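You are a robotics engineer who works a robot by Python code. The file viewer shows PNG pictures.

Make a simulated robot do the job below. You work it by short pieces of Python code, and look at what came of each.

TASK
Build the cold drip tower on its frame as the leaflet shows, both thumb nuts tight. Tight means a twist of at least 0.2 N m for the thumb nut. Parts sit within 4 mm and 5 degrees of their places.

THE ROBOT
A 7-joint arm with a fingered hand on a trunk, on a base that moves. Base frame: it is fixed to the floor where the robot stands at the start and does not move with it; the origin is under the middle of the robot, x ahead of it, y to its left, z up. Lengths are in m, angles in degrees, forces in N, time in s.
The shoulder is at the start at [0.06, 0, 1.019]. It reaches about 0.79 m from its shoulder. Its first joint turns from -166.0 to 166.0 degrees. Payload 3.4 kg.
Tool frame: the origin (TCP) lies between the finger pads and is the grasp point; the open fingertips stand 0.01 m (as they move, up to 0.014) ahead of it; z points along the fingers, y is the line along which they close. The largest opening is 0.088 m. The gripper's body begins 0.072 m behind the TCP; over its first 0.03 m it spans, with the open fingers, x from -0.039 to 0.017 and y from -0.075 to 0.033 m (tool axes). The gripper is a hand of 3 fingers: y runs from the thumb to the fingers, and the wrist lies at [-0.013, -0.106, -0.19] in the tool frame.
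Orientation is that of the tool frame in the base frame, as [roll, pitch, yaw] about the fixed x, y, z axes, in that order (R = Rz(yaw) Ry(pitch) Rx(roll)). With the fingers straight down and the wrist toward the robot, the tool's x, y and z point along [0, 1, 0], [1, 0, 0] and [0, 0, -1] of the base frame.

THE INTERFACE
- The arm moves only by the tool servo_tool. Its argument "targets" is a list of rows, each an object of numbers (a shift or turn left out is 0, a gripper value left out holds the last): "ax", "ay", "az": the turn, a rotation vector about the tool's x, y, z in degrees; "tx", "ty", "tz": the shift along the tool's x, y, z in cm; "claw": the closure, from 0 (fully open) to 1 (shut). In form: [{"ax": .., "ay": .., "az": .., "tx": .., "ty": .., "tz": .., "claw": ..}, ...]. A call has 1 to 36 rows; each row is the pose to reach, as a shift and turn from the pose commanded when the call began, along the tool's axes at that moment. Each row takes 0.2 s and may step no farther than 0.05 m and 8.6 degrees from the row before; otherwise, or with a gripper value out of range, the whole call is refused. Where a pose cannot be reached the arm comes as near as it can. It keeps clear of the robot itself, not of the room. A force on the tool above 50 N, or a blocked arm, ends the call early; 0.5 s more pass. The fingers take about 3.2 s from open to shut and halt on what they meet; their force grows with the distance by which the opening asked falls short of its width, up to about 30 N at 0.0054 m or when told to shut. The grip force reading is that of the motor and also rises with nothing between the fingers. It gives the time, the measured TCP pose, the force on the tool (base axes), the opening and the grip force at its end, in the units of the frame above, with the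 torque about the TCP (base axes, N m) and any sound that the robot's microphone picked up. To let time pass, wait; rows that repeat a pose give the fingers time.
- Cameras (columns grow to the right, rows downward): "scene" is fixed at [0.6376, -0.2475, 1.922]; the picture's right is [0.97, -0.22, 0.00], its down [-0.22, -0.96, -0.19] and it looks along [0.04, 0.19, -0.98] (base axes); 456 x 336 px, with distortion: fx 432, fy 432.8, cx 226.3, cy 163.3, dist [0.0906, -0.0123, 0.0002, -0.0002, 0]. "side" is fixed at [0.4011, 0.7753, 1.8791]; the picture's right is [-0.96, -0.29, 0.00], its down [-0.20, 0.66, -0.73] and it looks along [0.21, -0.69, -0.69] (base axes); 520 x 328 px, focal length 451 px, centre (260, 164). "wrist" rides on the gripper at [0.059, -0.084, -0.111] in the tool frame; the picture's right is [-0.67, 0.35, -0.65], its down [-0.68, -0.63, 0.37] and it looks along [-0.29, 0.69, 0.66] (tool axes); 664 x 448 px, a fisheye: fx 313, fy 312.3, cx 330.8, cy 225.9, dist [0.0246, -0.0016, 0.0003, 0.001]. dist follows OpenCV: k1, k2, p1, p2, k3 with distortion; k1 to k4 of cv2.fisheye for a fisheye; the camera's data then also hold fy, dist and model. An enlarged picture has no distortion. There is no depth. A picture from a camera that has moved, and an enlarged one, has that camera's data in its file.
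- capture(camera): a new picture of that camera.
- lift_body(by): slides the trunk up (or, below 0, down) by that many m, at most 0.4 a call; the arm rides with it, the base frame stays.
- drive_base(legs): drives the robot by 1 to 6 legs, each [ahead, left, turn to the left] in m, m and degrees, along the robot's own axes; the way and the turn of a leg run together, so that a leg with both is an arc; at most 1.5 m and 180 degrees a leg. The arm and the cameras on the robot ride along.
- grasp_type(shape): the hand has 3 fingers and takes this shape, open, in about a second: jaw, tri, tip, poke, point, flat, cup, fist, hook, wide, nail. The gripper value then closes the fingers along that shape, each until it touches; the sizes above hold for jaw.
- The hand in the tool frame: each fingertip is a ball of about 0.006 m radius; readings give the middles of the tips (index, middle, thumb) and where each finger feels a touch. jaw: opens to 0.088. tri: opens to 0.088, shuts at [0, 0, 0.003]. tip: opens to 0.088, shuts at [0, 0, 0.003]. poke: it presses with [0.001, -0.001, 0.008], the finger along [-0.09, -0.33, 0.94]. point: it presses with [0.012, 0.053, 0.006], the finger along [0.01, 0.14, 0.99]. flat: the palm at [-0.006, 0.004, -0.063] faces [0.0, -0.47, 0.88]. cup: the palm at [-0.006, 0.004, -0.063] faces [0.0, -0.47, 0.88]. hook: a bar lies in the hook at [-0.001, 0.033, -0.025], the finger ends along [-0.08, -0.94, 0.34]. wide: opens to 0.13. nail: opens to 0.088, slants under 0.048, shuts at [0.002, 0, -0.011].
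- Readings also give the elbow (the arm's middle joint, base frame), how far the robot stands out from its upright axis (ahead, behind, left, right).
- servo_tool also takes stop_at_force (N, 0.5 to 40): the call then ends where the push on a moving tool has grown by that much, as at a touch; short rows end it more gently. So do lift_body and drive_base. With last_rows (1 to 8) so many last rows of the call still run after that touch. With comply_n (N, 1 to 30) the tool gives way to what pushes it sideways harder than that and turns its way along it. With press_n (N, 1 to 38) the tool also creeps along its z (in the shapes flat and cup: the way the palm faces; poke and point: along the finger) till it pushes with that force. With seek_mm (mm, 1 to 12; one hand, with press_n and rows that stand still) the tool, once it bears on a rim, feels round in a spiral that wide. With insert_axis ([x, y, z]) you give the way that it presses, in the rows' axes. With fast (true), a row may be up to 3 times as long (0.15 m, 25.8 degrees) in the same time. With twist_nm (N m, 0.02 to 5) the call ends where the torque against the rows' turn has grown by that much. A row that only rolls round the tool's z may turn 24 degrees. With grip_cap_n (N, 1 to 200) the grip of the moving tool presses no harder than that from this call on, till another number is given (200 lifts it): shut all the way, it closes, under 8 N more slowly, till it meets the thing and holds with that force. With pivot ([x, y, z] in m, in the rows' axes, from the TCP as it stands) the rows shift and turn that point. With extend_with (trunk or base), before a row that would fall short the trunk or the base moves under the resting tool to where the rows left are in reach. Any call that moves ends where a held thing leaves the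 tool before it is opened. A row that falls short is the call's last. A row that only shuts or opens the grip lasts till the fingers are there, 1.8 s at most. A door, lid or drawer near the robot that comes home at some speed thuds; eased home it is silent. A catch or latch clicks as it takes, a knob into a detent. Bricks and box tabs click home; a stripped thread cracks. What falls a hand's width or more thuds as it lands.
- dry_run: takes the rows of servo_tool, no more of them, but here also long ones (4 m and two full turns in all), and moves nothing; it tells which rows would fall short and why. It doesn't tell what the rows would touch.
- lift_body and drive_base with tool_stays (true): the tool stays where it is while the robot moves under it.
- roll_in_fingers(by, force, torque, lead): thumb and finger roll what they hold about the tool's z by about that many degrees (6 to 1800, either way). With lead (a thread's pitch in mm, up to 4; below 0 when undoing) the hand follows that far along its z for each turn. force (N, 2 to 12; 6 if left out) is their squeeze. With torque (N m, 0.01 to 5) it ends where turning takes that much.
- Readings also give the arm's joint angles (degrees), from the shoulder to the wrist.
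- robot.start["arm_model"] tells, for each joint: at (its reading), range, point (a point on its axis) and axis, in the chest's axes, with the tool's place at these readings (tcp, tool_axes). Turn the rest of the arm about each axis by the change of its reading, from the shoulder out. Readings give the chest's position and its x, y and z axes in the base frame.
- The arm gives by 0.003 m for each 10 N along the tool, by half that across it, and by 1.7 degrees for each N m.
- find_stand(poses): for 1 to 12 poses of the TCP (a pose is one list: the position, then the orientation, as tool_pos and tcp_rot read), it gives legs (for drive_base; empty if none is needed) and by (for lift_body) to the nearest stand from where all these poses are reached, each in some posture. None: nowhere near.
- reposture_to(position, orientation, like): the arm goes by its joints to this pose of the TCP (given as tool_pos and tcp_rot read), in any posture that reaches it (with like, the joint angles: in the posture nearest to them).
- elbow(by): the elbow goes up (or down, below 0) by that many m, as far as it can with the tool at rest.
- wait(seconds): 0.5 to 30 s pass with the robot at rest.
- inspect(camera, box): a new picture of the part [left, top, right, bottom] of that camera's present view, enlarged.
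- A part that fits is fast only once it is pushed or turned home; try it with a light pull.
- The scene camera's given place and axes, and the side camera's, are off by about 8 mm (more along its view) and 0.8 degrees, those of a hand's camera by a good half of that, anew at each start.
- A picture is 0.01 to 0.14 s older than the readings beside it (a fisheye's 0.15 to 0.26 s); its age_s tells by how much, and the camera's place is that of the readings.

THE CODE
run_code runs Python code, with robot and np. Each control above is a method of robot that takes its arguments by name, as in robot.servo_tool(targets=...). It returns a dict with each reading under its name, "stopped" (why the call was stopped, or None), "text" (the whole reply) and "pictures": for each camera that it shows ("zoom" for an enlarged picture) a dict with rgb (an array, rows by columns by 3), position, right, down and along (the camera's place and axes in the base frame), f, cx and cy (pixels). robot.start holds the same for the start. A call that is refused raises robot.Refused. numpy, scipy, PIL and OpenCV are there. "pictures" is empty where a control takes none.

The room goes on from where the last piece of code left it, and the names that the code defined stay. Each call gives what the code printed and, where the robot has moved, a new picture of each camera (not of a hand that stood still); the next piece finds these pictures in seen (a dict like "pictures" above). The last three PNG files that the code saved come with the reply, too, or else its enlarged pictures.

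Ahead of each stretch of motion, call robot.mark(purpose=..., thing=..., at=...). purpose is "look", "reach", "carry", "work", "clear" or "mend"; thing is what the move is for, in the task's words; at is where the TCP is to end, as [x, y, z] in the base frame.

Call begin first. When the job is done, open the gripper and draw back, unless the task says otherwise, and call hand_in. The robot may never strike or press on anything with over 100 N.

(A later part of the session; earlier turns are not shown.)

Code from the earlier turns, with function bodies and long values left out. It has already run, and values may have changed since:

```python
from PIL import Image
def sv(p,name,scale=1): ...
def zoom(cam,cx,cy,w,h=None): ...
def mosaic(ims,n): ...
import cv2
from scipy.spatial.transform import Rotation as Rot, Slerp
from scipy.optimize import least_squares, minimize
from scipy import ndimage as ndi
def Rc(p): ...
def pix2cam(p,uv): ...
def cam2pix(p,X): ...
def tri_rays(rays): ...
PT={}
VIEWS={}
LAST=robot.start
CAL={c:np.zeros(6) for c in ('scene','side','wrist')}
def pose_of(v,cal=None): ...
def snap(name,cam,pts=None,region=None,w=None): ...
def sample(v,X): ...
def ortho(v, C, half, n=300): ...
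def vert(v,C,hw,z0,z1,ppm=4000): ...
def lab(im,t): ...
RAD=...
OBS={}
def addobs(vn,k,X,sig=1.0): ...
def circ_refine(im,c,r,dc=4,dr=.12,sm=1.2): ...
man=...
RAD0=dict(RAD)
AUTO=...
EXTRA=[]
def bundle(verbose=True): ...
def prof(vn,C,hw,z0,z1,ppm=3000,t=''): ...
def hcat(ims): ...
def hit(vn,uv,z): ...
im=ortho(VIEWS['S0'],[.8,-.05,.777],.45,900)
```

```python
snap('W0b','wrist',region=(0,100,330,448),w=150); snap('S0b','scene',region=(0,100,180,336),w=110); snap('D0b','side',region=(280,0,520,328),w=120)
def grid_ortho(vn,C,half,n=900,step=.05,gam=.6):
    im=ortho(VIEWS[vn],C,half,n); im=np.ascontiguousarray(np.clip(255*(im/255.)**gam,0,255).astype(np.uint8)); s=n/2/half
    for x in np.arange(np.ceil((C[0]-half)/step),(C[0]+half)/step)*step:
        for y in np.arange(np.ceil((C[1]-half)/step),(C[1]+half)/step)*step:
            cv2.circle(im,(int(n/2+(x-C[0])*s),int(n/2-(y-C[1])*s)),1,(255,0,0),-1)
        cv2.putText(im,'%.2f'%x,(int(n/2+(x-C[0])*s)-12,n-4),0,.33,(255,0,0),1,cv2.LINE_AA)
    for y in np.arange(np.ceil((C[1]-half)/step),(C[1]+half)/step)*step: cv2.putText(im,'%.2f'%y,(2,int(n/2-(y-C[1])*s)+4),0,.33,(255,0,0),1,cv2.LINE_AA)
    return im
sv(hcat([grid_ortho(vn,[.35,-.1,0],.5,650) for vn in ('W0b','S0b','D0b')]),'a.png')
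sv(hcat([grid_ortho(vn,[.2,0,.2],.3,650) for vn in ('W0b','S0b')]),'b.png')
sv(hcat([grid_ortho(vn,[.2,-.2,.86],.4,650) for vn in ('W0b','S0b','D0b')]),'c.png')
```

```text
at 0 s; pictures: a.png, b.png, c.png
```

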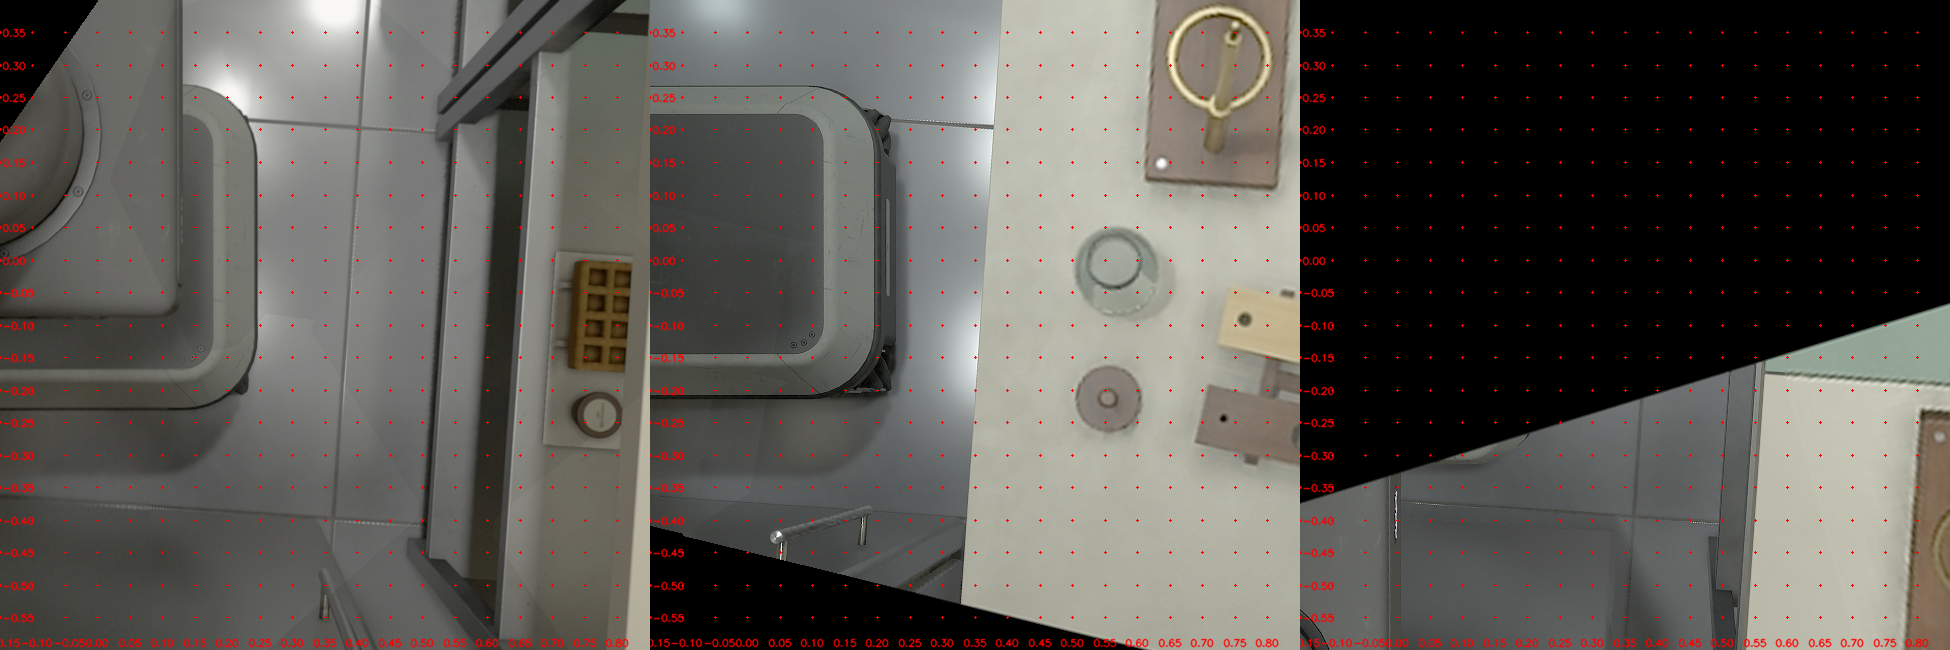

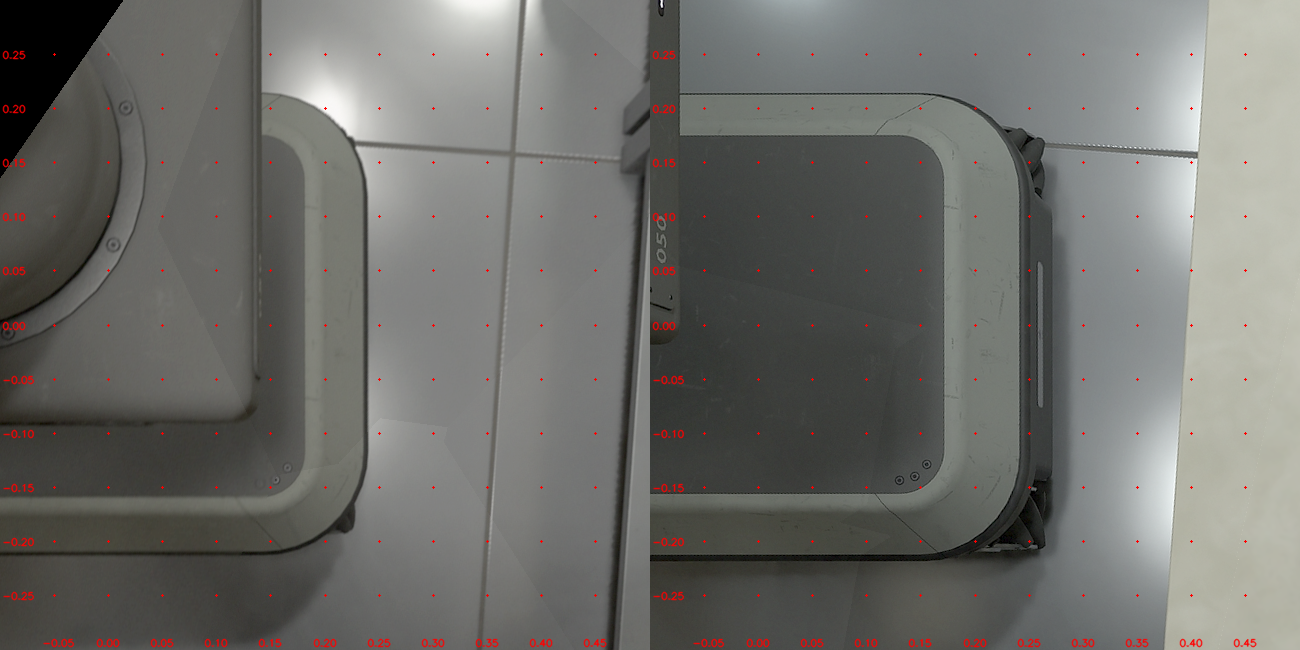

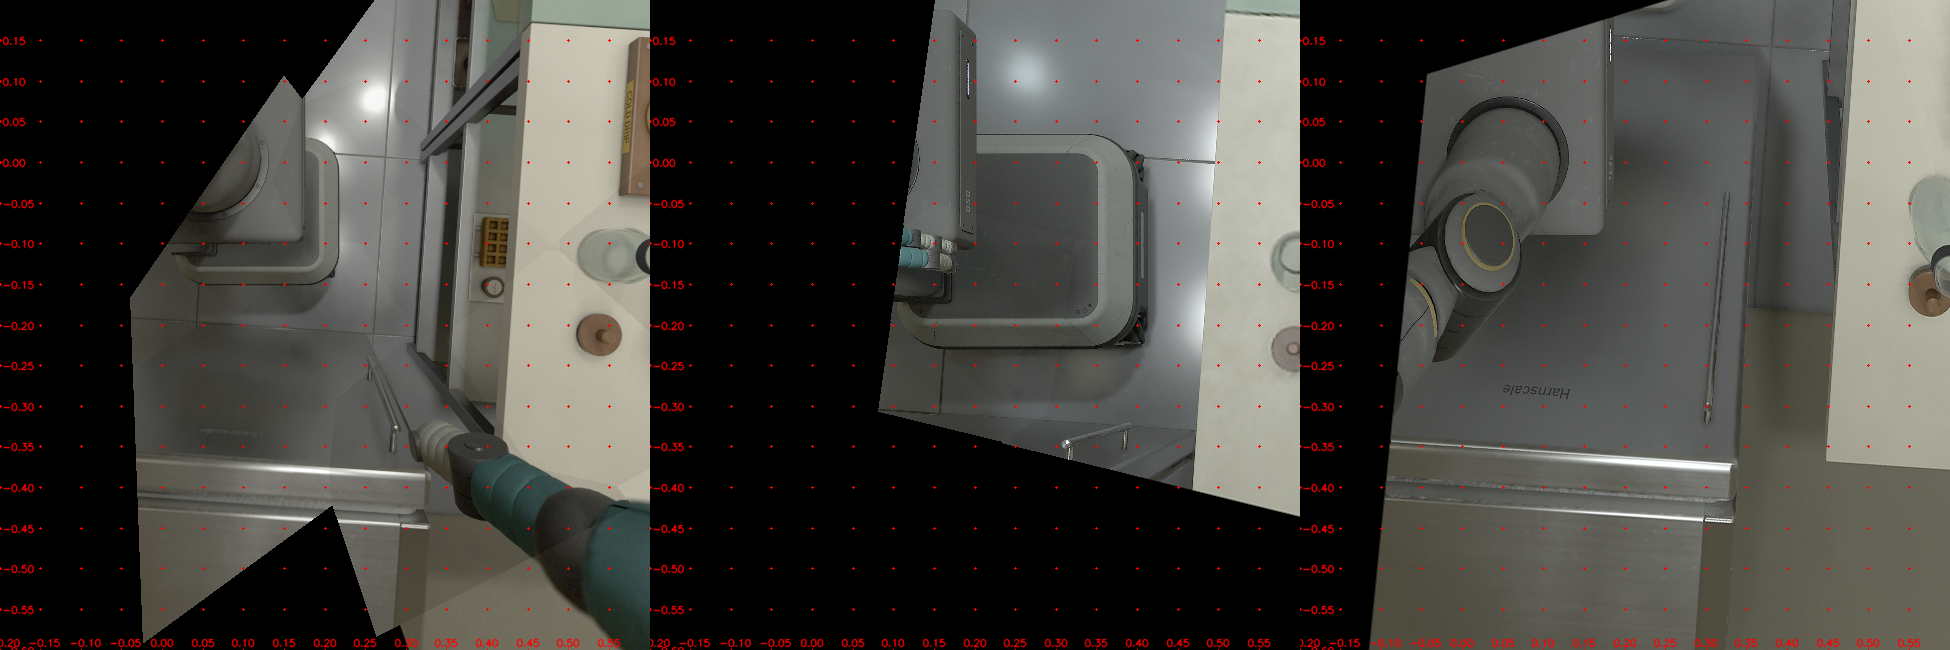

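```python
AM=robot.start['arm_model']; Q0=np.array(AM['at']); JP=np.array(AM['point']); JA=np.array(AM['axis']); JA/=np.linalg.norm(JA,axis=1)[:,None]; JR=np.array(AM['range'])
def rodr(a,t):
    K=np.array([[0,-a[2],a[1]],[a[2],0,-a[0]],[-a[1],a[0],0]]); return np.eye(3)+np.sin(t)*K+(1-np.cos(t))*K@K
def Rz(d): return rodr([0,0,1.],np.radians(d))
def Ry(d): return rodr([0,1.,0],np.radians(d))
def Rx(d): return rodr([1.,0,0],np.radians(d))
def rpy2R(r): return Rot.from_euler('xyz',r,degrees=True).as_matrix()
def R2rpy(R): return Rot.from_matrix(R).as_euler('xyz',degrees=True)
TA=np.array(AM['tool_axes']).T; u_,s_,vt_=np.linalg.svd(TA); TA=u_@vt_
def fk(q,chest):
    R=chest[1].copy(); t=np.array(chest[0],float).copy(); pts=[];axs=[];fr=[]
    for i in range(7):
        pts.append(R@JP[i]+t); axs.append(R@JA[i])
        Ri=rodr(JA[i],np.radians(q[i]-Q0[i])); t=t+R@(JP[i]-Ri@JP[i]); R=R@Ri; fr.append((t,R))
    return R@np.array(AM['tcp'])+t,R@TA,np.array(pts),np.array(axs),fr
def chest_of(r): return (np.array(r['chest position']),np.array(r['chest axes']).T)
print(fk(LAST['joint angles'],chest_of(LAST))[:2])
def facing(v,C,half,n=400,up=(0,0,1)):
    o,R=pose_of(v); d=np.array(C)-o; d/=np.linalg.norm(d); r_=np.cross(d,up); r_/=np.linalg.norm(r_); dn=np.cross(d,r_)
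    g=(np.arange(n)+.5-n/2)*2*half/n
    X=np.array(C)+g[None,:,None]*r_+g[:,None,None]*dn
    im=sample(v,X); im=np.ascontiguousarray(np.clip(255*(im/255.)**.65,0,255).astype(np.uint8))
    L=np.linalg.norm(np.array(C)-o); s=n/2/half
    def proj(P):
        e=np.array(P)-o; k=L/(e@d); return np.array([n/2+(e@r_)*k*s,n/2+(e@dn)*k*s]),k*s
    def back(uv): return np.array(C)+(uv[0]-n/2)/s*r_+(uv[1]-n/2)/s*dn
    return im,proj,back
def ball(im,proj,P,r,col=(255,0,0)):
    c,k=proj(P); cv2.circle(im,(int((c[0]-.5)*16),int((c[1]-.5)*16)),int(r*k*16),col,1,cv2.LINE_AA,4)
p=np.array(LAST['tool_pos']);R=rpy2R(LAST['tcp_rot']); tips=p+np.array(LAST['fingertips'])@R.T
ims=[];BK={}
snap('W0c','wrist',pts=list(tips)); snap('D0c','side',pts=list(tips)); snap('S0c','scene',pts=list(tips))
for vn in ('W0c','D0c','S0c'):
    for j,C in enumerate(((tips[0]+tips[1])/2,tips[2])):
        im,pr,bk=facing(VIEWS[vn],C,.03,500,up=(0,0,1)); BK[vn,j]=bk
        for t in tips: ball(im,pr,t,.006)
        ims.append(lab(im,vn))
sv(mosaic(ims[0::2]+ims[1::2],3),'a.png')
```

```text
(array([ 0.2877, -0.166 ,  1.2343]), array([[-0.0007,  1.    , -0.0001],
       [ 1.    ,  0.0007, -0.0013],
       [-0.0013, -0.0001, -1.    ]]))
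at 0 s; pictures: a.png
```

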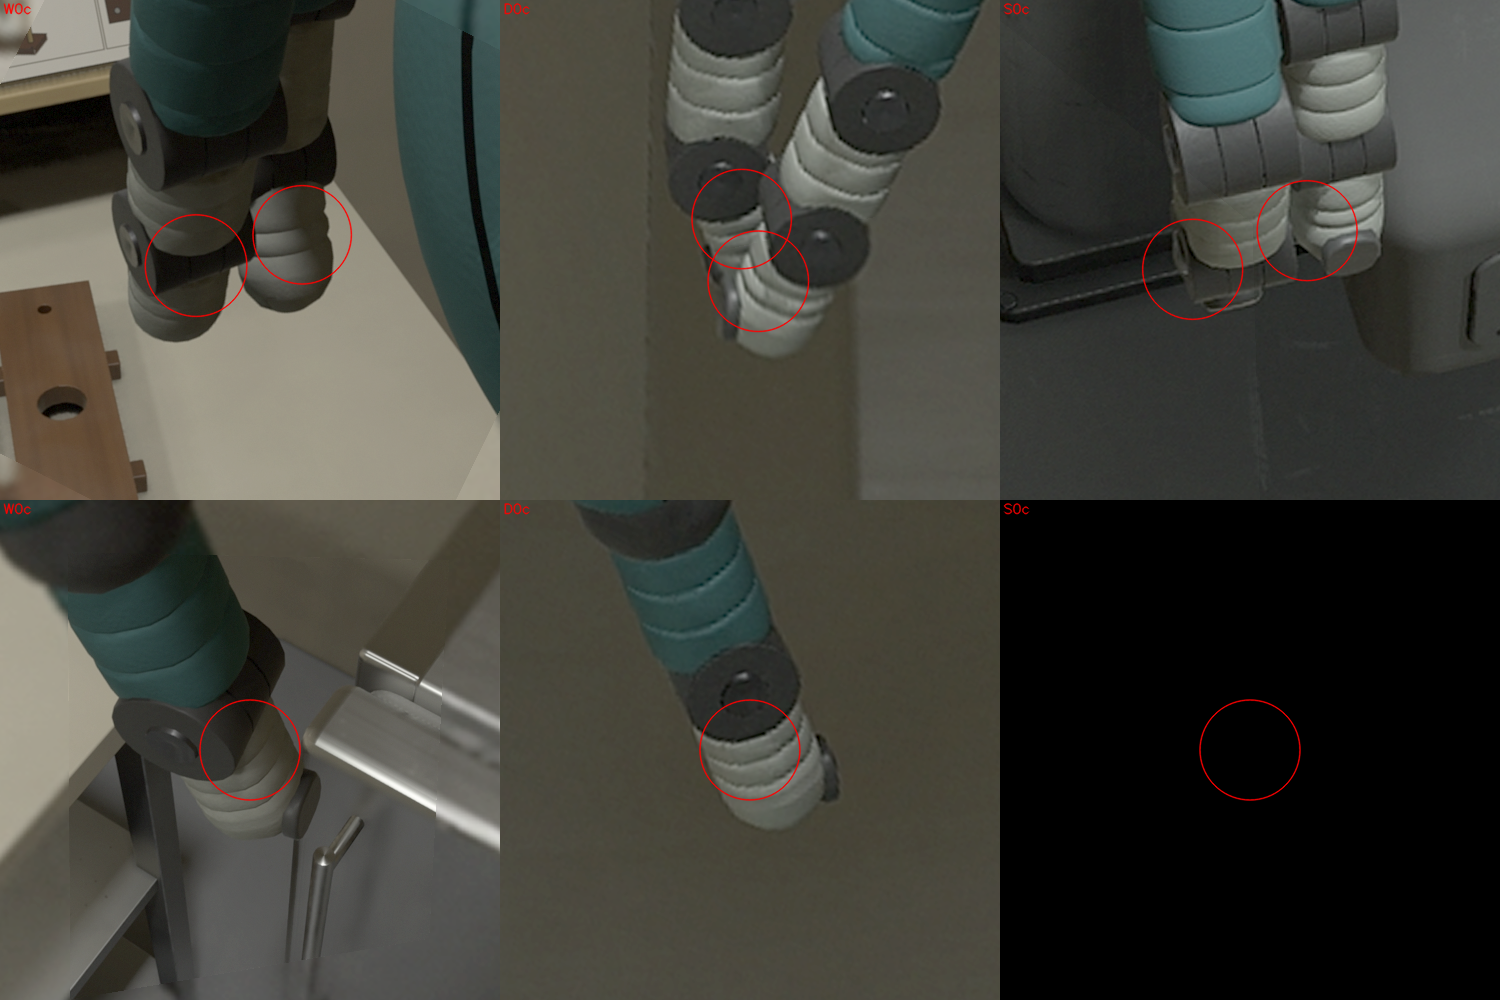

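```python
TIPOBS=[('W0c',0,BK['W0c',0]((176,295))),('W0c',1,BK['W0c',0]((287,266))),('W0c',2,BK['W0c',1]((249,287)))]
TIPR=[]
for vn,j,X in TIPOBS:
    o,R=pose_of(VIEWS[vn]); d=(X-o)@R; d/=np.linalg.norm(d)
    v=VIEWS[vn]; TIPR.append(((tips[j]-v['pos'])@v['R'],d))
def tipres(P,cal):
    c=cal['wrist']; Rm=Rot.from_rotvec(c[3:]).as_matrix(); r=[]
    for X,d in TIPR:
        e=(X-c[:3])@Rm; r+=list(np.cross(e,d)/.002)
    return r
EXTRA[:]=[tipres]
YAW=-3.9
def uv2xy(u,v): return (Rz(YAW)@[u,v,0])[:2]
LOG=[]
CMD=[np.array(LAST['tool_pos']),rpy2R(LAST['tcp_rot'])]
def note(r,reset=False,show=True):
    global LAST
    LAST=r; p=np.array(r['tool_pos']);R=rpy2R(r['tcp_rot'])
    if reset or r.get('stopped'): CMD[:]=[p,R]
    LOG.append(dict(r={k:v for k,v in r.items() if k!='pictures'},cmd=(CMD[0].copy(),CMD[1].copy())))
    if show:
        print('t',r['t'],'stop',r['stopped'],'pos',p,'rot',r['tcp_rot'],'meas-cmd',np.round((p-CMD[0])*1000,1),np.round(np.degrees(Rot.from_matrix(R@CMD[1].T).as_rotvec()),2))
        print('  F',r['wrist_force'],'T',r['ft_torque'],'w',r['width'],'g',r['grip_force'],'q',r['joint angles'],'el',r['elbow'],'chest',r['chest position'])
        ex={k:v for k,v in r.items() if k not in robot.start and k!='pictures'}
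        print('  tips',r['fingertips'],ex)
    return r
def drive_to(u,v,h=YAW,**kw):
    c,Rb=chest_of(LAST); hd=np.degrees(np.arctan2(Rb[1,0],Rb[0,0])); d=np.r_[uv2xy(u,v)-c[:2],0]
    turn=h-hd
    if abs(turn)<.7: turn=0
    d=Rz(hd+turn/2).T@d
    return note(robot.drive_base(legs=[[float(d[0]),float(d[1]),float(turn)]],**kw),reset=True)
robot.mark(purpose='reach',thing='carafe',at=[0.598,-0.116,0.877])
r=drive_to(.232,-.02); print(r['text'])
```

```text
t 2.0 stop None pos [ 0.5037 -0.2181  1.2357] rot [179.9, 0.2, 86.3] meas-cmd [0. 0. 0.] [0. 0. 0.]
  F [0.0, -0.2, 0.0] T [-0.04, 0.05, -0.01] w 0.0878 g 0.0 q [40.6, -20.8, -9.3, 87.9, 24.2, 87.3, -45.7] el [0.2409, 0.0029, 1.2766] chest [0.2281, -0.0344, 1.0184]
  tips [[0.0054, 0.0493, 0.0018], [-0.0091, 0.0503, 0.0026], [0.0002, -0.0498, 0.0007]] {}
t: 2.0
tool_pos: [0.5037, -0.2181, 1.2357]
tcp_rot: [179.9, 0.2, 86.3]
wrist_force: [0.0, -0.2, 0.0]
ft_torque: [-0.04, 0.05, -0.01]
width: 0.0878
grip_force: 0.0
shape: jaw
fingertips: [[0.0054, 0.0493, 0.0018], [-0.0091, 0.0503, 0.0026], [0.0002, -0.0498, 0.0007]]
joint angles: [40.6, -20.8, -9.3, 87.9, 24.2, 87.3, -45.7]
elbow: [0.2409, 0.0029, 1.2766]
trunk travel left (down, up): [-0.492, 0.098]
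robot x, y, heading: [0.2255, -0.0357, -3.7]
stands out: [0.351, 0.267, 0.259, 0.258]
chest position: [0.2281, -0.0344, 1.0184]
chest axes: [[0.998, -0.063, 0.0006], [0.063, 0.998, -0.0004], [-0.0006, 0.0004, 1.0]]
at 2 s; pictures: scene, wrist, side
```

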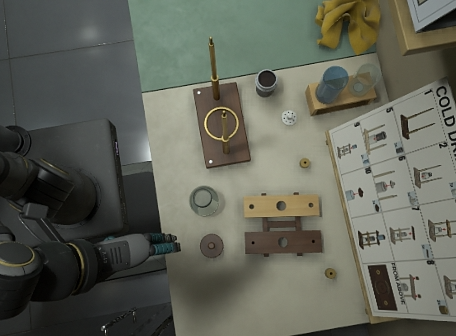

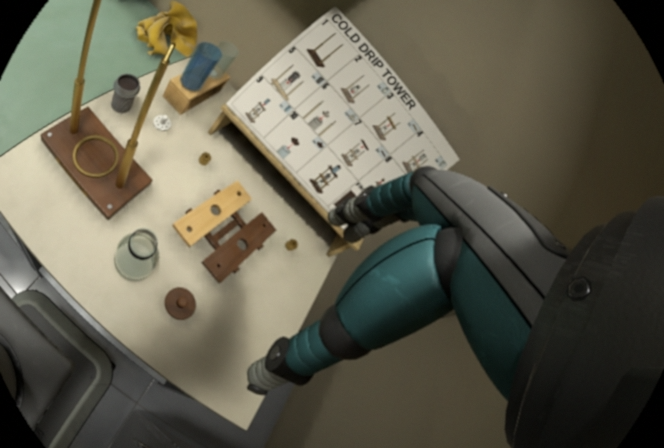

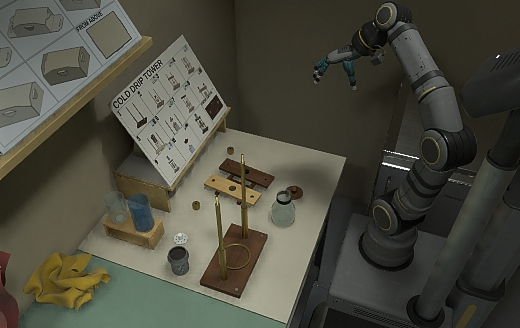

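```python
AUTO=dict(scrA=.0041,scrB=.0041,L1=.0062,L2=.0062,L0=.0124,D1=.0037,D2=.0037,D0=.0124,nut1=.0031,nut2=.0031,basket=.0254,tank=.0294,ring=.0453)
def autoobs(vn,ks,search=.004,qmin=.45,save='a.png',n=240):
    ims=[]
    for k in ks:
        r=AUTO[k]; half=r+search+.004; s=2*half/n
        im=ortho(VIEWS[vn],PT[k],half,n)
        # coarse search by template on the radial gradient
        g=ndi.gaussian_filter(np.sqrt(im.astype(np.float32)),(2,2,0)); gy,gx=np.gradient(g,axis=(0,1))
        m=int(search/s); S=np.zeros((2*m+1,2*m+1))
        for a in np.linspace(0,2*np.pi,72,endpoint=False):
            e=np.sqrt(np.linalg.norm(gx*np.cos(a)+gy*np.sin(a),axis=2)); x=int(round(n/2+r/s*np.cos(a)));y=int(round(n/2+r/s*np.sin(a)))
            S+=e[y-m:y+m+1,x-m:x+m+1]
        j,i=np.unravel_index(S.argmax(),S.shape)
        p,q=circ_refine(im,(n/2+i-m+.5,n/2+j-m+.5),r/s,dc=1,dr=.03,sm=1.5)
        X=PT[k]+[(p[0]-n/2)*s,-(p[1]-n/2)*s,0]
        print(k,np.round((X-PT[k])[:2]*1000,2),'r',round(p[2]*s*1000,2),'q',round(q,2),end=' | ')
        if q>qmin: addobs(vn,k,X,1 if r<.02 else 2.5)
        im=np.ascontiguousarray(im); cv2.circle(im,(int((p[0]-.5)*16),int((p[1]-.5)*16)),int(p[2]*16),(255,0,0),1,cv2.LINE_AA,4); ims.append(lab(im,k))
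    print(); sv(mosaic(ims,7),save)
snap('W1','wrist',pts=list(AUTO)+['postB','carafe','lid','disc'],w=70)
autoobs('W1',list(AUTO))
snap('S1','scene',region=(0,110,190,336),w=100); snap('D1','side',region=(300,0,520,280),w=110)
p,R,pts,axs,fr=fk(LAST['joint angles'],chest_of(LAST)); print(p,pts)
ims=[]
for vn in ('S1','D1'):
    im,pr,bk=facing(VIEWS[vn],[.38,-.12,1.25],.28,950,up=(0,0,1))
    for i in (1,3,5,6):
        ball(im,pr,pts[i],.05); ball(im,pr,pts[i],.002); ball(im,pr,pts[i]+.05*axs[i],.002,(0,255,0));ball(im,pr,pts[i]-.05*axs[i],.002,(0,255,255))
    for s in (0,.5): ball(im,pr,pts[4]*(1-s)+pts[5]*s,.04)
    ims.append(im)
sv(hcat(ims),'b.png')
```

```text
scrA [1.02 1.22] r 4.22 q 1.0 | scrB [1.24 0.68] r 4.16 q 0.98 | L1 [1.64 0.66] r 6.22 q 1.0 | L2 [2.38 0.67] r 6.12 q 1.03 | L0 [1.87 0.65] r 12.56 q 0.95 | D1 [1.79 0.15] r 3.76 q 0.94 | D2 [2.33 0.42] r 3.68 q 0.83 | D0 [2.18 0.23] r 12.54 q 0.71 | nut1 [2.19 0.89] r 3.14 q 0.96 | nut2 [2.32 0.21] r 3.11 q 0.86 | basket [3.27 0.87] r 24.27 q 0.78 | tank [2.5  1.52] r 29.81 q 0.56 | ring [1.29 1.13] r 45.34 q 1.07 | 
[ 0.5061 -0.2179  1.2354] [[ 0.2888 -0.0386  0.8652]
 [ 0.2888 -0.0386  1.0187]
 [ 0.2689 -0.0193  1.0918]
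 [ 0.2413 -0.0002  1.2742]
 [ 0.2856 -0.0652  1.3439]
 [ 0.3993 -0.2236  1.4251]
 [ 0.4414 -0.2263  1.3693]]
at 2 s; pictures: a.png, b.png
```

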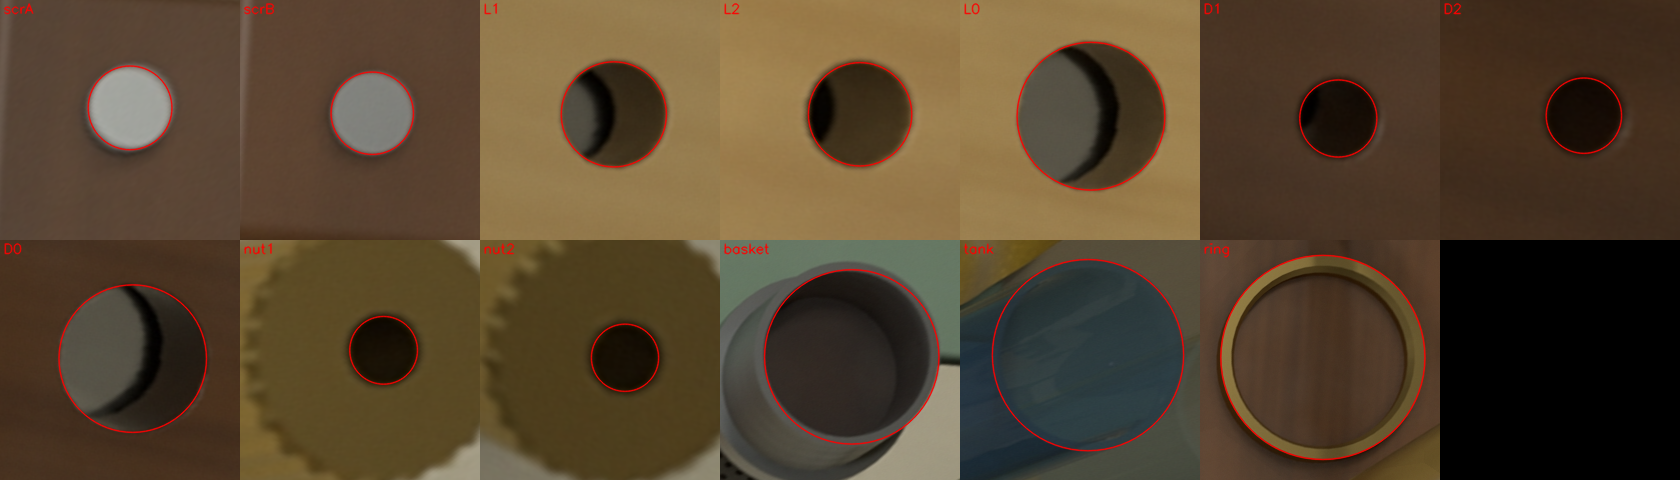

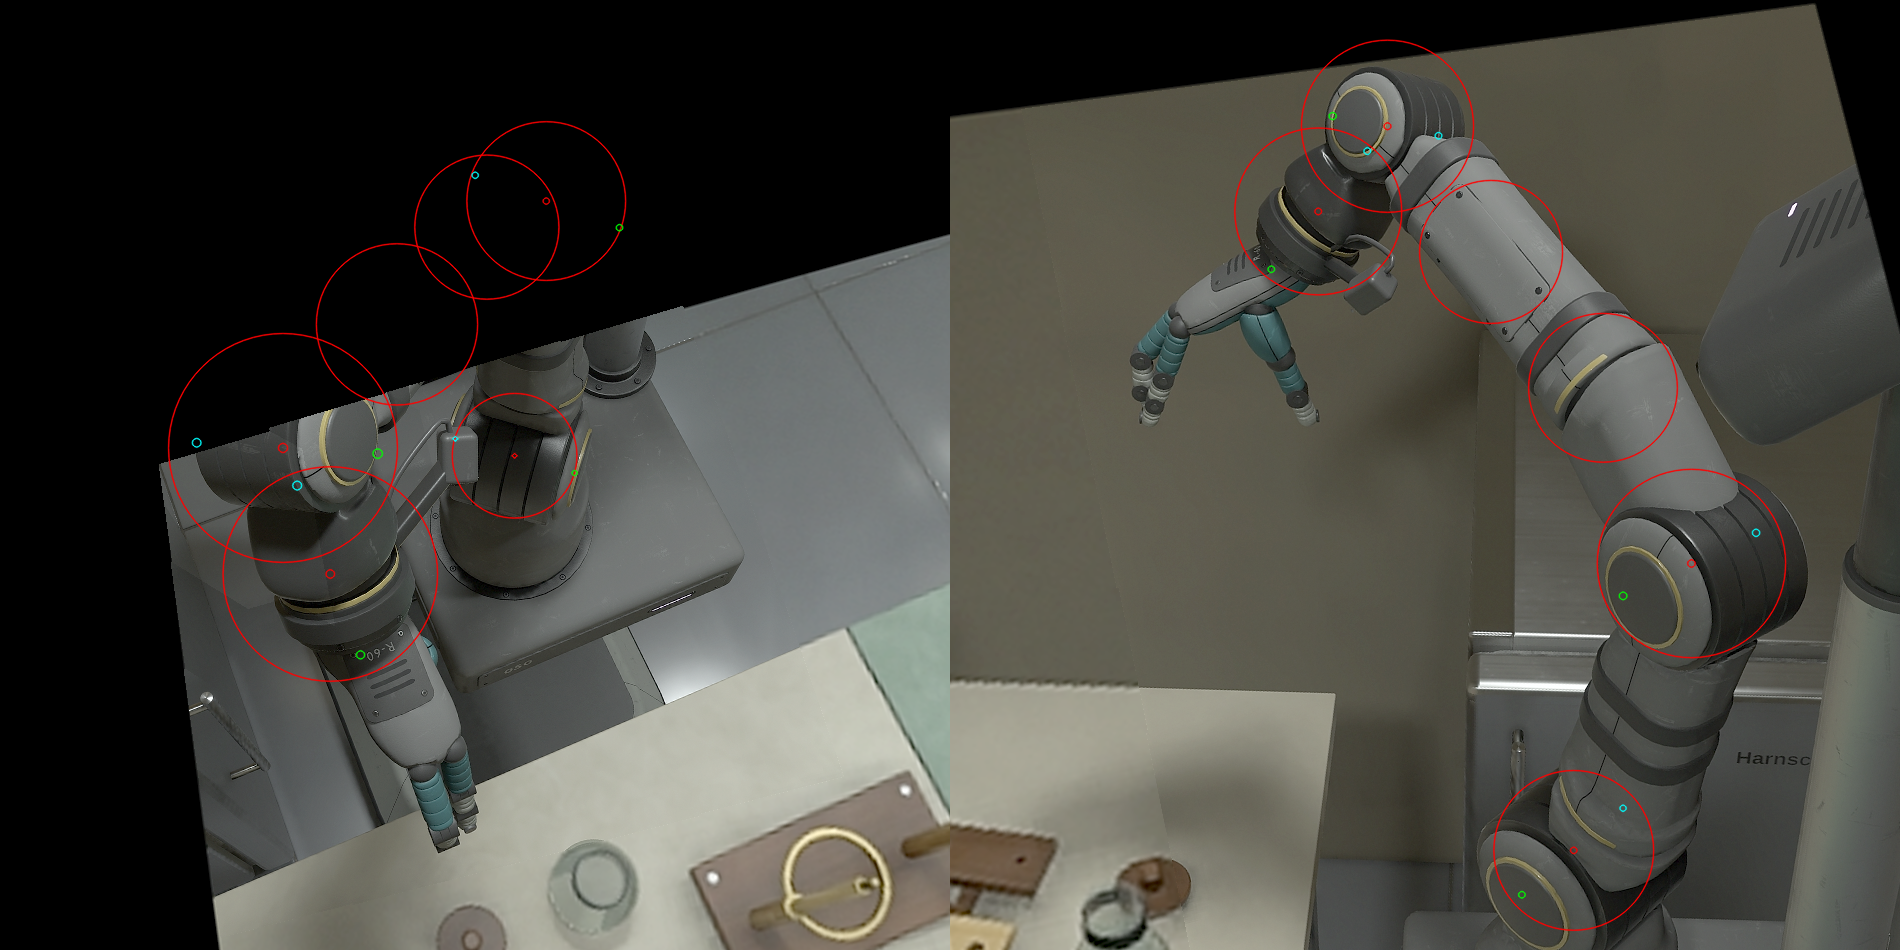

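```python
OBS.pop(('W1','basket'),None)
import inspect as _i
VSIG=[.0006,.0015]
def bundle(verbose=True,show=None):
    ks=sorted({k for _,k in OBS if sum(1 for a in OBS if a[1]==k)>1}); cams=['scene','side','wrist']
    wv=sorted({vn for vn,_ in OBS if VIEWS[vn]['cam']=='wrist'})
    for vn in wv:
        VIEWS[vn].setdefault('pos0',VIEWS[vn]['pos'].copy()); VIEWS[vn].setdefault('R0',VIEWS[vn]['R'].copy()); VIEWS[vn].setdefault('e',np.zeros(6))
    x0=np.r_[np.concatenate([CAL[c] for c in cams]),np.concatenate([VIEWS[vn]['e'] for vn in wv]),np.concatenate([PT[k] for k in ks])]
    n0=18+6*len(wv)
    items=[(a,b) for a,b in OBS.items() if a[1] in ks]
    vns=sorted({a[0] for a,_ in items}); vi=np.array([vns.index(a[0]) for a,_ in items]); ki=np.array([ks.index(a[1]) for a,_ in items]); D=np.array([b[0] for _,b in items]); SG=np.array([b[1] for _,b in items])
    def unpack(x):
        cal={c:x[6*i:6*i+6] for i,c in enumerate(cams)}; P={k:x[n0+3*i:n0+3+3*i] for i,k in enumerate(ks)}
        for i,vn in enumerate(wv):
            e=x[18+6*i:24+6*i]; v=VIEWS[vn]; v['e']=e.copy(); v['pos']=v['pos0']+e[:3]; v['R']=Rot.from_rotvec(e[3:]).as_matrix()@v['R0']
        return cal,P
    def f(x):
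        cal,P=unpack(x)
        ps=[pose_of(VIEWS[vn],cal) for vn in vns]; O=np.array([a for a,_ in ps])[vi]; RR=np.array([b for _,b in ps])[vi]
        e=np.einsum('ni,nij->nj',x[n0:].reshape(-1,3)[ki]-O,RR); L=np.linalg.norm(e,axis=1)
        r=list(((e/L[:,None]-D)/(SG*np.hypot(.00012,.00008/L))[:,None]).ravel())
        for c in cams: r+=list(cal[c]/(np.array([.006,.006,.01,.01,.01,.01]) if c!='wrist' else np.array([.003,.003,.005,.006,.006,.006])))
        r+=list(x[18:n0]/np.tile([VSIG[0]]*3+[VSIG[1]]*3,len(wv)))
        for grp in (['L0','L1','L2','D0','D1','D2'],['scrA','scrB'],['postA','postB'],['nut1','nut2']):
            z=np.array([P[k][2] for k in grp]); r+=list((z-z.mean())/.0001)
        r+=list(((P['postA']+P['postB'])/2-P['ring'])[:2]/.0001)
        dd=[np.linalg.norm(P[a]-P[b]) for a,b in (('postA','postB'),('L1','L2'),('D1','D2'))]
        r+=[(dd[0]-dd[1])/.0001,(dd[1]-dd[2])/.0001]
        for g in EXTRA: r+=list(g(P,cal))
        return np.array(r)
    res=least_squares(f,x0,x_scale=.001,max_nfev=30)
    cal,P=unpack(res.x); CAL.update({c:cal[c].copy() for c in cal}); PT.update({k:P[k].copy() for k in P})
    sd=np.sqrt(np.diag(np.linalg.inv(res.jac.T@res.jac)))
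    if verbose:
        for c in cams: print(c,CAL[c][:3]*1000,np.degrees(CAL[c][3:]))
        for i,vn in enumerate(wv): e=res.x[18+6*i:24+6*i]; print(vn,np.round(e[:3]*1000,2),np.round(np.degrees(e[3:]),3))
        for i,k in enumerate(ks):
            if show is None or k in show: print(k,PT[k],np.round(sd[n0+3*i:n0+3+3*i]*1000,1),[(a[0],round(float(np.linalg.norm(res.fun[3*j:3*j+3])),1)) for j,(a,_) in enumerate(items) if a[1]==k and np.linalg.norm(res.fun[3*j:3*j+3])>2])
        print('span',np.linalg.norm(PT['postA']-PT['postB']),'cost',res.cost)
def sample(v,X):
    o,R=pose_of(v); sh=X.shape[:2]; Xc=(X.reshape(-1,3)-o)@R
    uv=cam2pix(v['full'],Xc).astype(np.float32).reshape(*sh,2)
    out=cv2.remap(v['full']['rgb'],uv[...,0]-.5,uv[...,1]-.5,cv2.INTER_CUBIC)
    best=np.zeros(sh)
    for t in v['tiles']:
        Xt=Xc@Rc(v['full']).T@Rc(t)
        uv=cam2pix(t,Xt).astype(np.float32).reshape(*sh,2); H,W=t['rgb'].shape[:2]
        m=np.minimum(np.minimum(uv[...,0]-1,W-1-uv[...,0]),np.minimum(uv[...,1]-1,H-1-uv[...,1]))
        m[Xt[:,2].reshape(sh)<=0]=-1
        s=m>best
        if s.any():
            im=cv2.remap(t['rgb'],uv[...,0]-.5,uv[...,1]-.5,cv2.INTER_CUBIC); out[s]=im[s]; best[s]=m[s]
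    return out
bundle()
def Rdown(yaw,pitch=0,tilt=0):
    # pitch>0: fingers lean away from the wrist (wrist lower, farther back); tilt: about the closing line
    return rpy2R([180,0,yaw])@Rx(-pitch)@Ry(tilt)
def path(wps,start=None,v=.035,w=7.,blend=.02,ease=True,minrows=1):
    # wps: list of (pos,R). rounded corners, eased speed; returns poses per row
    P=[np.array((start or CMD)[0],float)]+[np.array(a[0],float) for a in wps]; Rs=[(start or CMD)[1]]
    for a in wps: Rs.append(a[1] if len(a)>1 and a[1] is not None else Rs[-1])
    T=[0]
    for i in range(1,len(P)):
        vv=wps[i-1][2] if len(wps[i-1])>2 else v
        T.append(T[-1]+max(np.linalg.norm(P[i]-P[i-1])/vv,np.degrees(Rot.from_matrix(Rs[i-1].T@Rs[i]).magnitude())/w,1e-3))
    T=np.array(T);P=np.array(P); sl=Slerp(T,Rot.from_matrix(np.array(Rs)))
    n=max(minrows,int(np.ceil(T[-1]+(1.4 if ease and T[-1]>1 else 0))))
    sp=np.ones(n)
    if ease and n>=4: sp[0]=sp[-1]=.45; sp[1]=sp[-2]=.85
    ts=np.cumsum(sp)/sp.sum()*T[-1]; out=[]
    def at(t):
        p=np.array([np.interp(t,T,P[:,k]) for k in range(3)])
        for i in range(1,len(P)-1):
            va=(P[i]-P[i-1])/(T[i]-T[i-1]); vb=(P[i+1]-P[i])/(T[i+1]-T[i])
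            h=min(blend/max(np.linalg.norm(va),np.linalg.norm(vb),1e-6),(T[i]-T[i-1])/2,(T[i+1]-T[i])/2)
            if abs(t-T[i])<h: p=p+(vb-va)*(h-abs(t-T[i]))**2/(4*h)
        return p
    for t in ts: t=min(t,T[-1]); out.append((at(t),sl(t).as_matrix()))
    return out
def rows_of(poses,claw=None,start=None):
    p0,R0=start or CMD; rows=[]
    for i,(p,R) in enumerate(poses):
        t=R0.T@(p-p0)*100; a=np.degrees(Rot.from_matrix(R0.T@R).as_rotvec())
        row=dict(tx=float(t[0]),ty=float(t[1]),tz=float(t[2]),ax=float(a[0]),ay=float(a[1]),az=float(a[2]))
        c=claw[i] if isinstance(claw,(list,np.ndarray)) else claw
        if c is not None: row['claw']=float(c)
        rows.append(row)
    return rows
def run(poses,claw=None,show=True,**kw):
    r=robot.servo_tool(targets=rows_of(poses,claw),**kw)
    CMD[:]=[poses[-1][0].copy(),poses[-1][1].copy()]
    return note(r,reset=any(k in kw for k in ('press_n','comply_n')),show=show)
def go(wps,claw=None,v=.035,w=7.,blend=.02,minrows=1,**kw): return run(path(wps,v=v,w=w,blend=blend,minrows=minrows),claw,**kw)
def claw_for(wd): return float(np.clip(1-wd/.088,0,1))
ps=path([(PT['carafe']+[0,0,.05],Rdown(86))]); print(len(ps))
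r=robot.dry_run(targets=rows_of(ps)); print({k:v for k,v in r.items() if k!='pictures'})
```

```text
scene [2.3623 5.482  9.9417] [ 0.2043 -0.578   0.9496]
side [-1.695  -0.9711 -3.5237] [ 0.0043  0.1598 -0.0288]
wrist [ 4.4221 -0.5097 -2.6167] [ 0.0276  0.0742 -0.6723]
W0 [0.01 0.   0.44] [-0.016 -0.031  0.062]
W1 [-0.03  0.04 -0.41] [-0.005  0.047 -0.032]
D0 [ 0.7678 -0.2644  0.8034] [2.6 1.9 3.1] []
D1 [ 0.6943 -0.2484  0.8034] [2.4 1.8 3.1] []
D2 [ 0.8416 -0.2805  0.8033] [2.8 2.1 3.1] []
L0 [ 0.7872 -0.1761  0.8034] [2.6 1.9 3.1] []
L1 [ 0.7135 -0.1601  0.8034] [2.4 1.8 3.1] []
L2 [ 0.8609 -0.1921  0.8034] [2.8 2.  3.1] []
basket [0.8301 0.1457 0.8546] [2.8 2.3 3. ] []
carafe [ 0.5995 -0.1182  0.8948] [2.2 1.7 2.9] []
disc [0.8734 0.0498 0.8048] [2.9 2.2 3.1] []
glass [1.0543 0.07   0.9257] [3.4 2.6 2.9] []
lid [ 0.5909 -0.2299  0.8088] [2.2 1.7 3.1] []
nut1 [ 0.8777 -0.0816  0.7998] [2.9 2.1 3.1] []
nut2 [ 0.8623 -0.3647  0.7997] [2.9 2.2 3.1] []
postA [0.6955 0.1482 1.1323] [2.5 2.1 2.4] []
postB [ 0.6852 -0.0023  1.1323] [2.4 1.8 2.4] []
ring [0.6903 0.0729 0.8047] [2.4 1.9 3.1] [('D0', 2.3)]
scrA [0.6517 0.1722 0.8008] [2.5 2.1 3.1] []
scrB [ 0.6386 -0.0204  0.8008] [2.3 1.7 3.1] []
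tank [0.9701 0.0734 0.9457] [3.2 2.4 2.8] []
span 0.1508378910126822 cost 24.751360648132994
11
{'stopped': None, 'text': 'every row is in reach\nfingertips at the last pose, as now bent (base frame): [[0.65, -0.116, 0.943], [0.65, -0.13, 0.942], [0.551, -0.114, 0.944]]', 'every row is in reach': '', 'fingertips at the last pose, as now bent (base frame)': [[0.65, -0.116, 0.943], [0.65, -0.13, 0.942], [0.551, -0.114, 0.944]]}
at 2 s; pictures: scene, wrist, side
```

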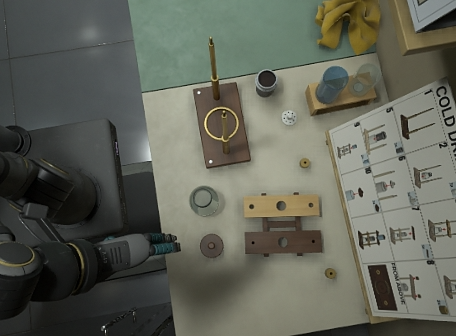

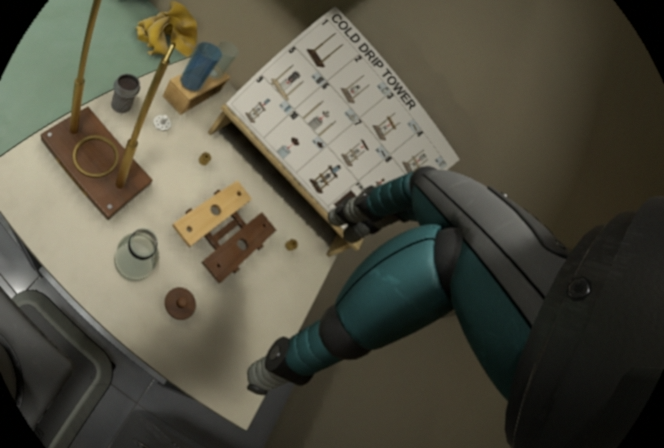

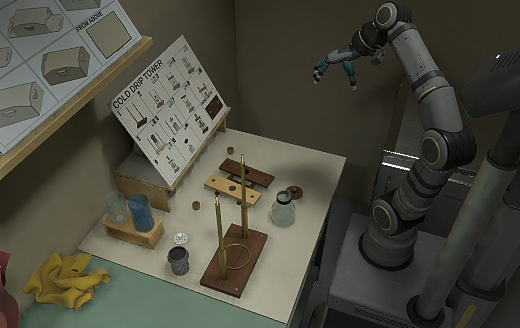

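```python
robot.mark(purpose='reach',thing='carafe',at=[float(x) for x in PT['carafe']+[0,0,-.012]])
r=go([(PT['carafe']+[0,0,.08],Rdown(86.1)),(PT['carafe']+[0,0,.025],None,.025)],claw=claw_for(.066))
def tips_of(r=None):
    r=r or LAST; return np.array(r['tool_pos'])+np.array(r['fingertips'])@rpy2R(r['tcp_rot']).T
def look(tag,C=None,half=.06,pts=(),n=620,cams=('wrist','side','scene'),save='b.png',ww=110,extra=None):
    tp=tips_of(); C=np.array(LAST['tool_pos']) if C is None else np.array(C); ims=[]
    for c in cams:
        vn={'wrist':'W','side':'D','scene':'S'}[c]+tag
        snap(vn,c,pts=list(pts)+[C]+list(tp[1:])+([C+[0,0,half*.7],C-[0,0,half*.7]] if c!='scene' else []),w=ww if c=='wrist' else None)
        VIEWS[vn]['tips']=tp
        im,pr,bk=facing(VIEWS[vn],C,half,n,up=(0,0,1) if c!='scene' else (0,1,0)); BK[vn]=bk
        for t in tp: ball(im,pr,t,.006)
        if extra: extra(im,pr)
        ims.append(lab(im,vn))
    sv(hcat(ims),save)
look('2',pts=list(AUTO))
autoobs('W2',['scrA','scrB','ring','L0','L1','L2','D0','D1','D2','nut1','nut2'],qmin=9)
```

```text
t 5.6 stop None pos [ 0.5996 -0.1177  0.922 ] rot [179.9, 0.2, 86.3] meas-cmd [0.1 0.5 2.2] [-0.21 -0.09  0.2 ]
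  F [-0.9, 0.9, 0.5] T [-0.02, -0.02, -0.01] w 0.0656 g 0.0 q [25.6, -16.5, 6.1, 145.2, 40.8, 20.2, -54.0] el [0.2526, -0.015, 1.28] chest [0.228, -0.0343, 1.0187]
  tips [[0.0051, 0.0393, 0.0042], [-0.0095, 0.0396, 0.003], [0.0004, -0.0397, 0.0023]] {"joints allow a turn about the tool's z of": [220.0, -210.0]}
scrA [-1.07 -0.41] r 4.22 q 0.92 | scrB [-0.95 -1.1 ] r 4.13 q 0.99 | ring [-0.86 -0.67] r 45.42 q 0.86 | L0 [-0.   -1.19] r 12.29 q 0.54 | L1 [-0.49 -1.59] r 6.2 q 1.17 | L2 [ 0.16 -1.49] r 6.11 q 0.67 | D0 [-3.79 -4.38] r 11.61 q 0.33 | D1 [-3.75 -2.49] r 3.74 q 0.17 | D2 [ 0.23 -1.7 ] r 3.62 q 0.37 | nut1 [-0.07 -1.21] r 3.18 q 0.83 | nut2 [-1.16 -3.47] r 2.94 q 0.16 |
at 6 s; pictures: scene, wrist, side, b.png, a.png
```

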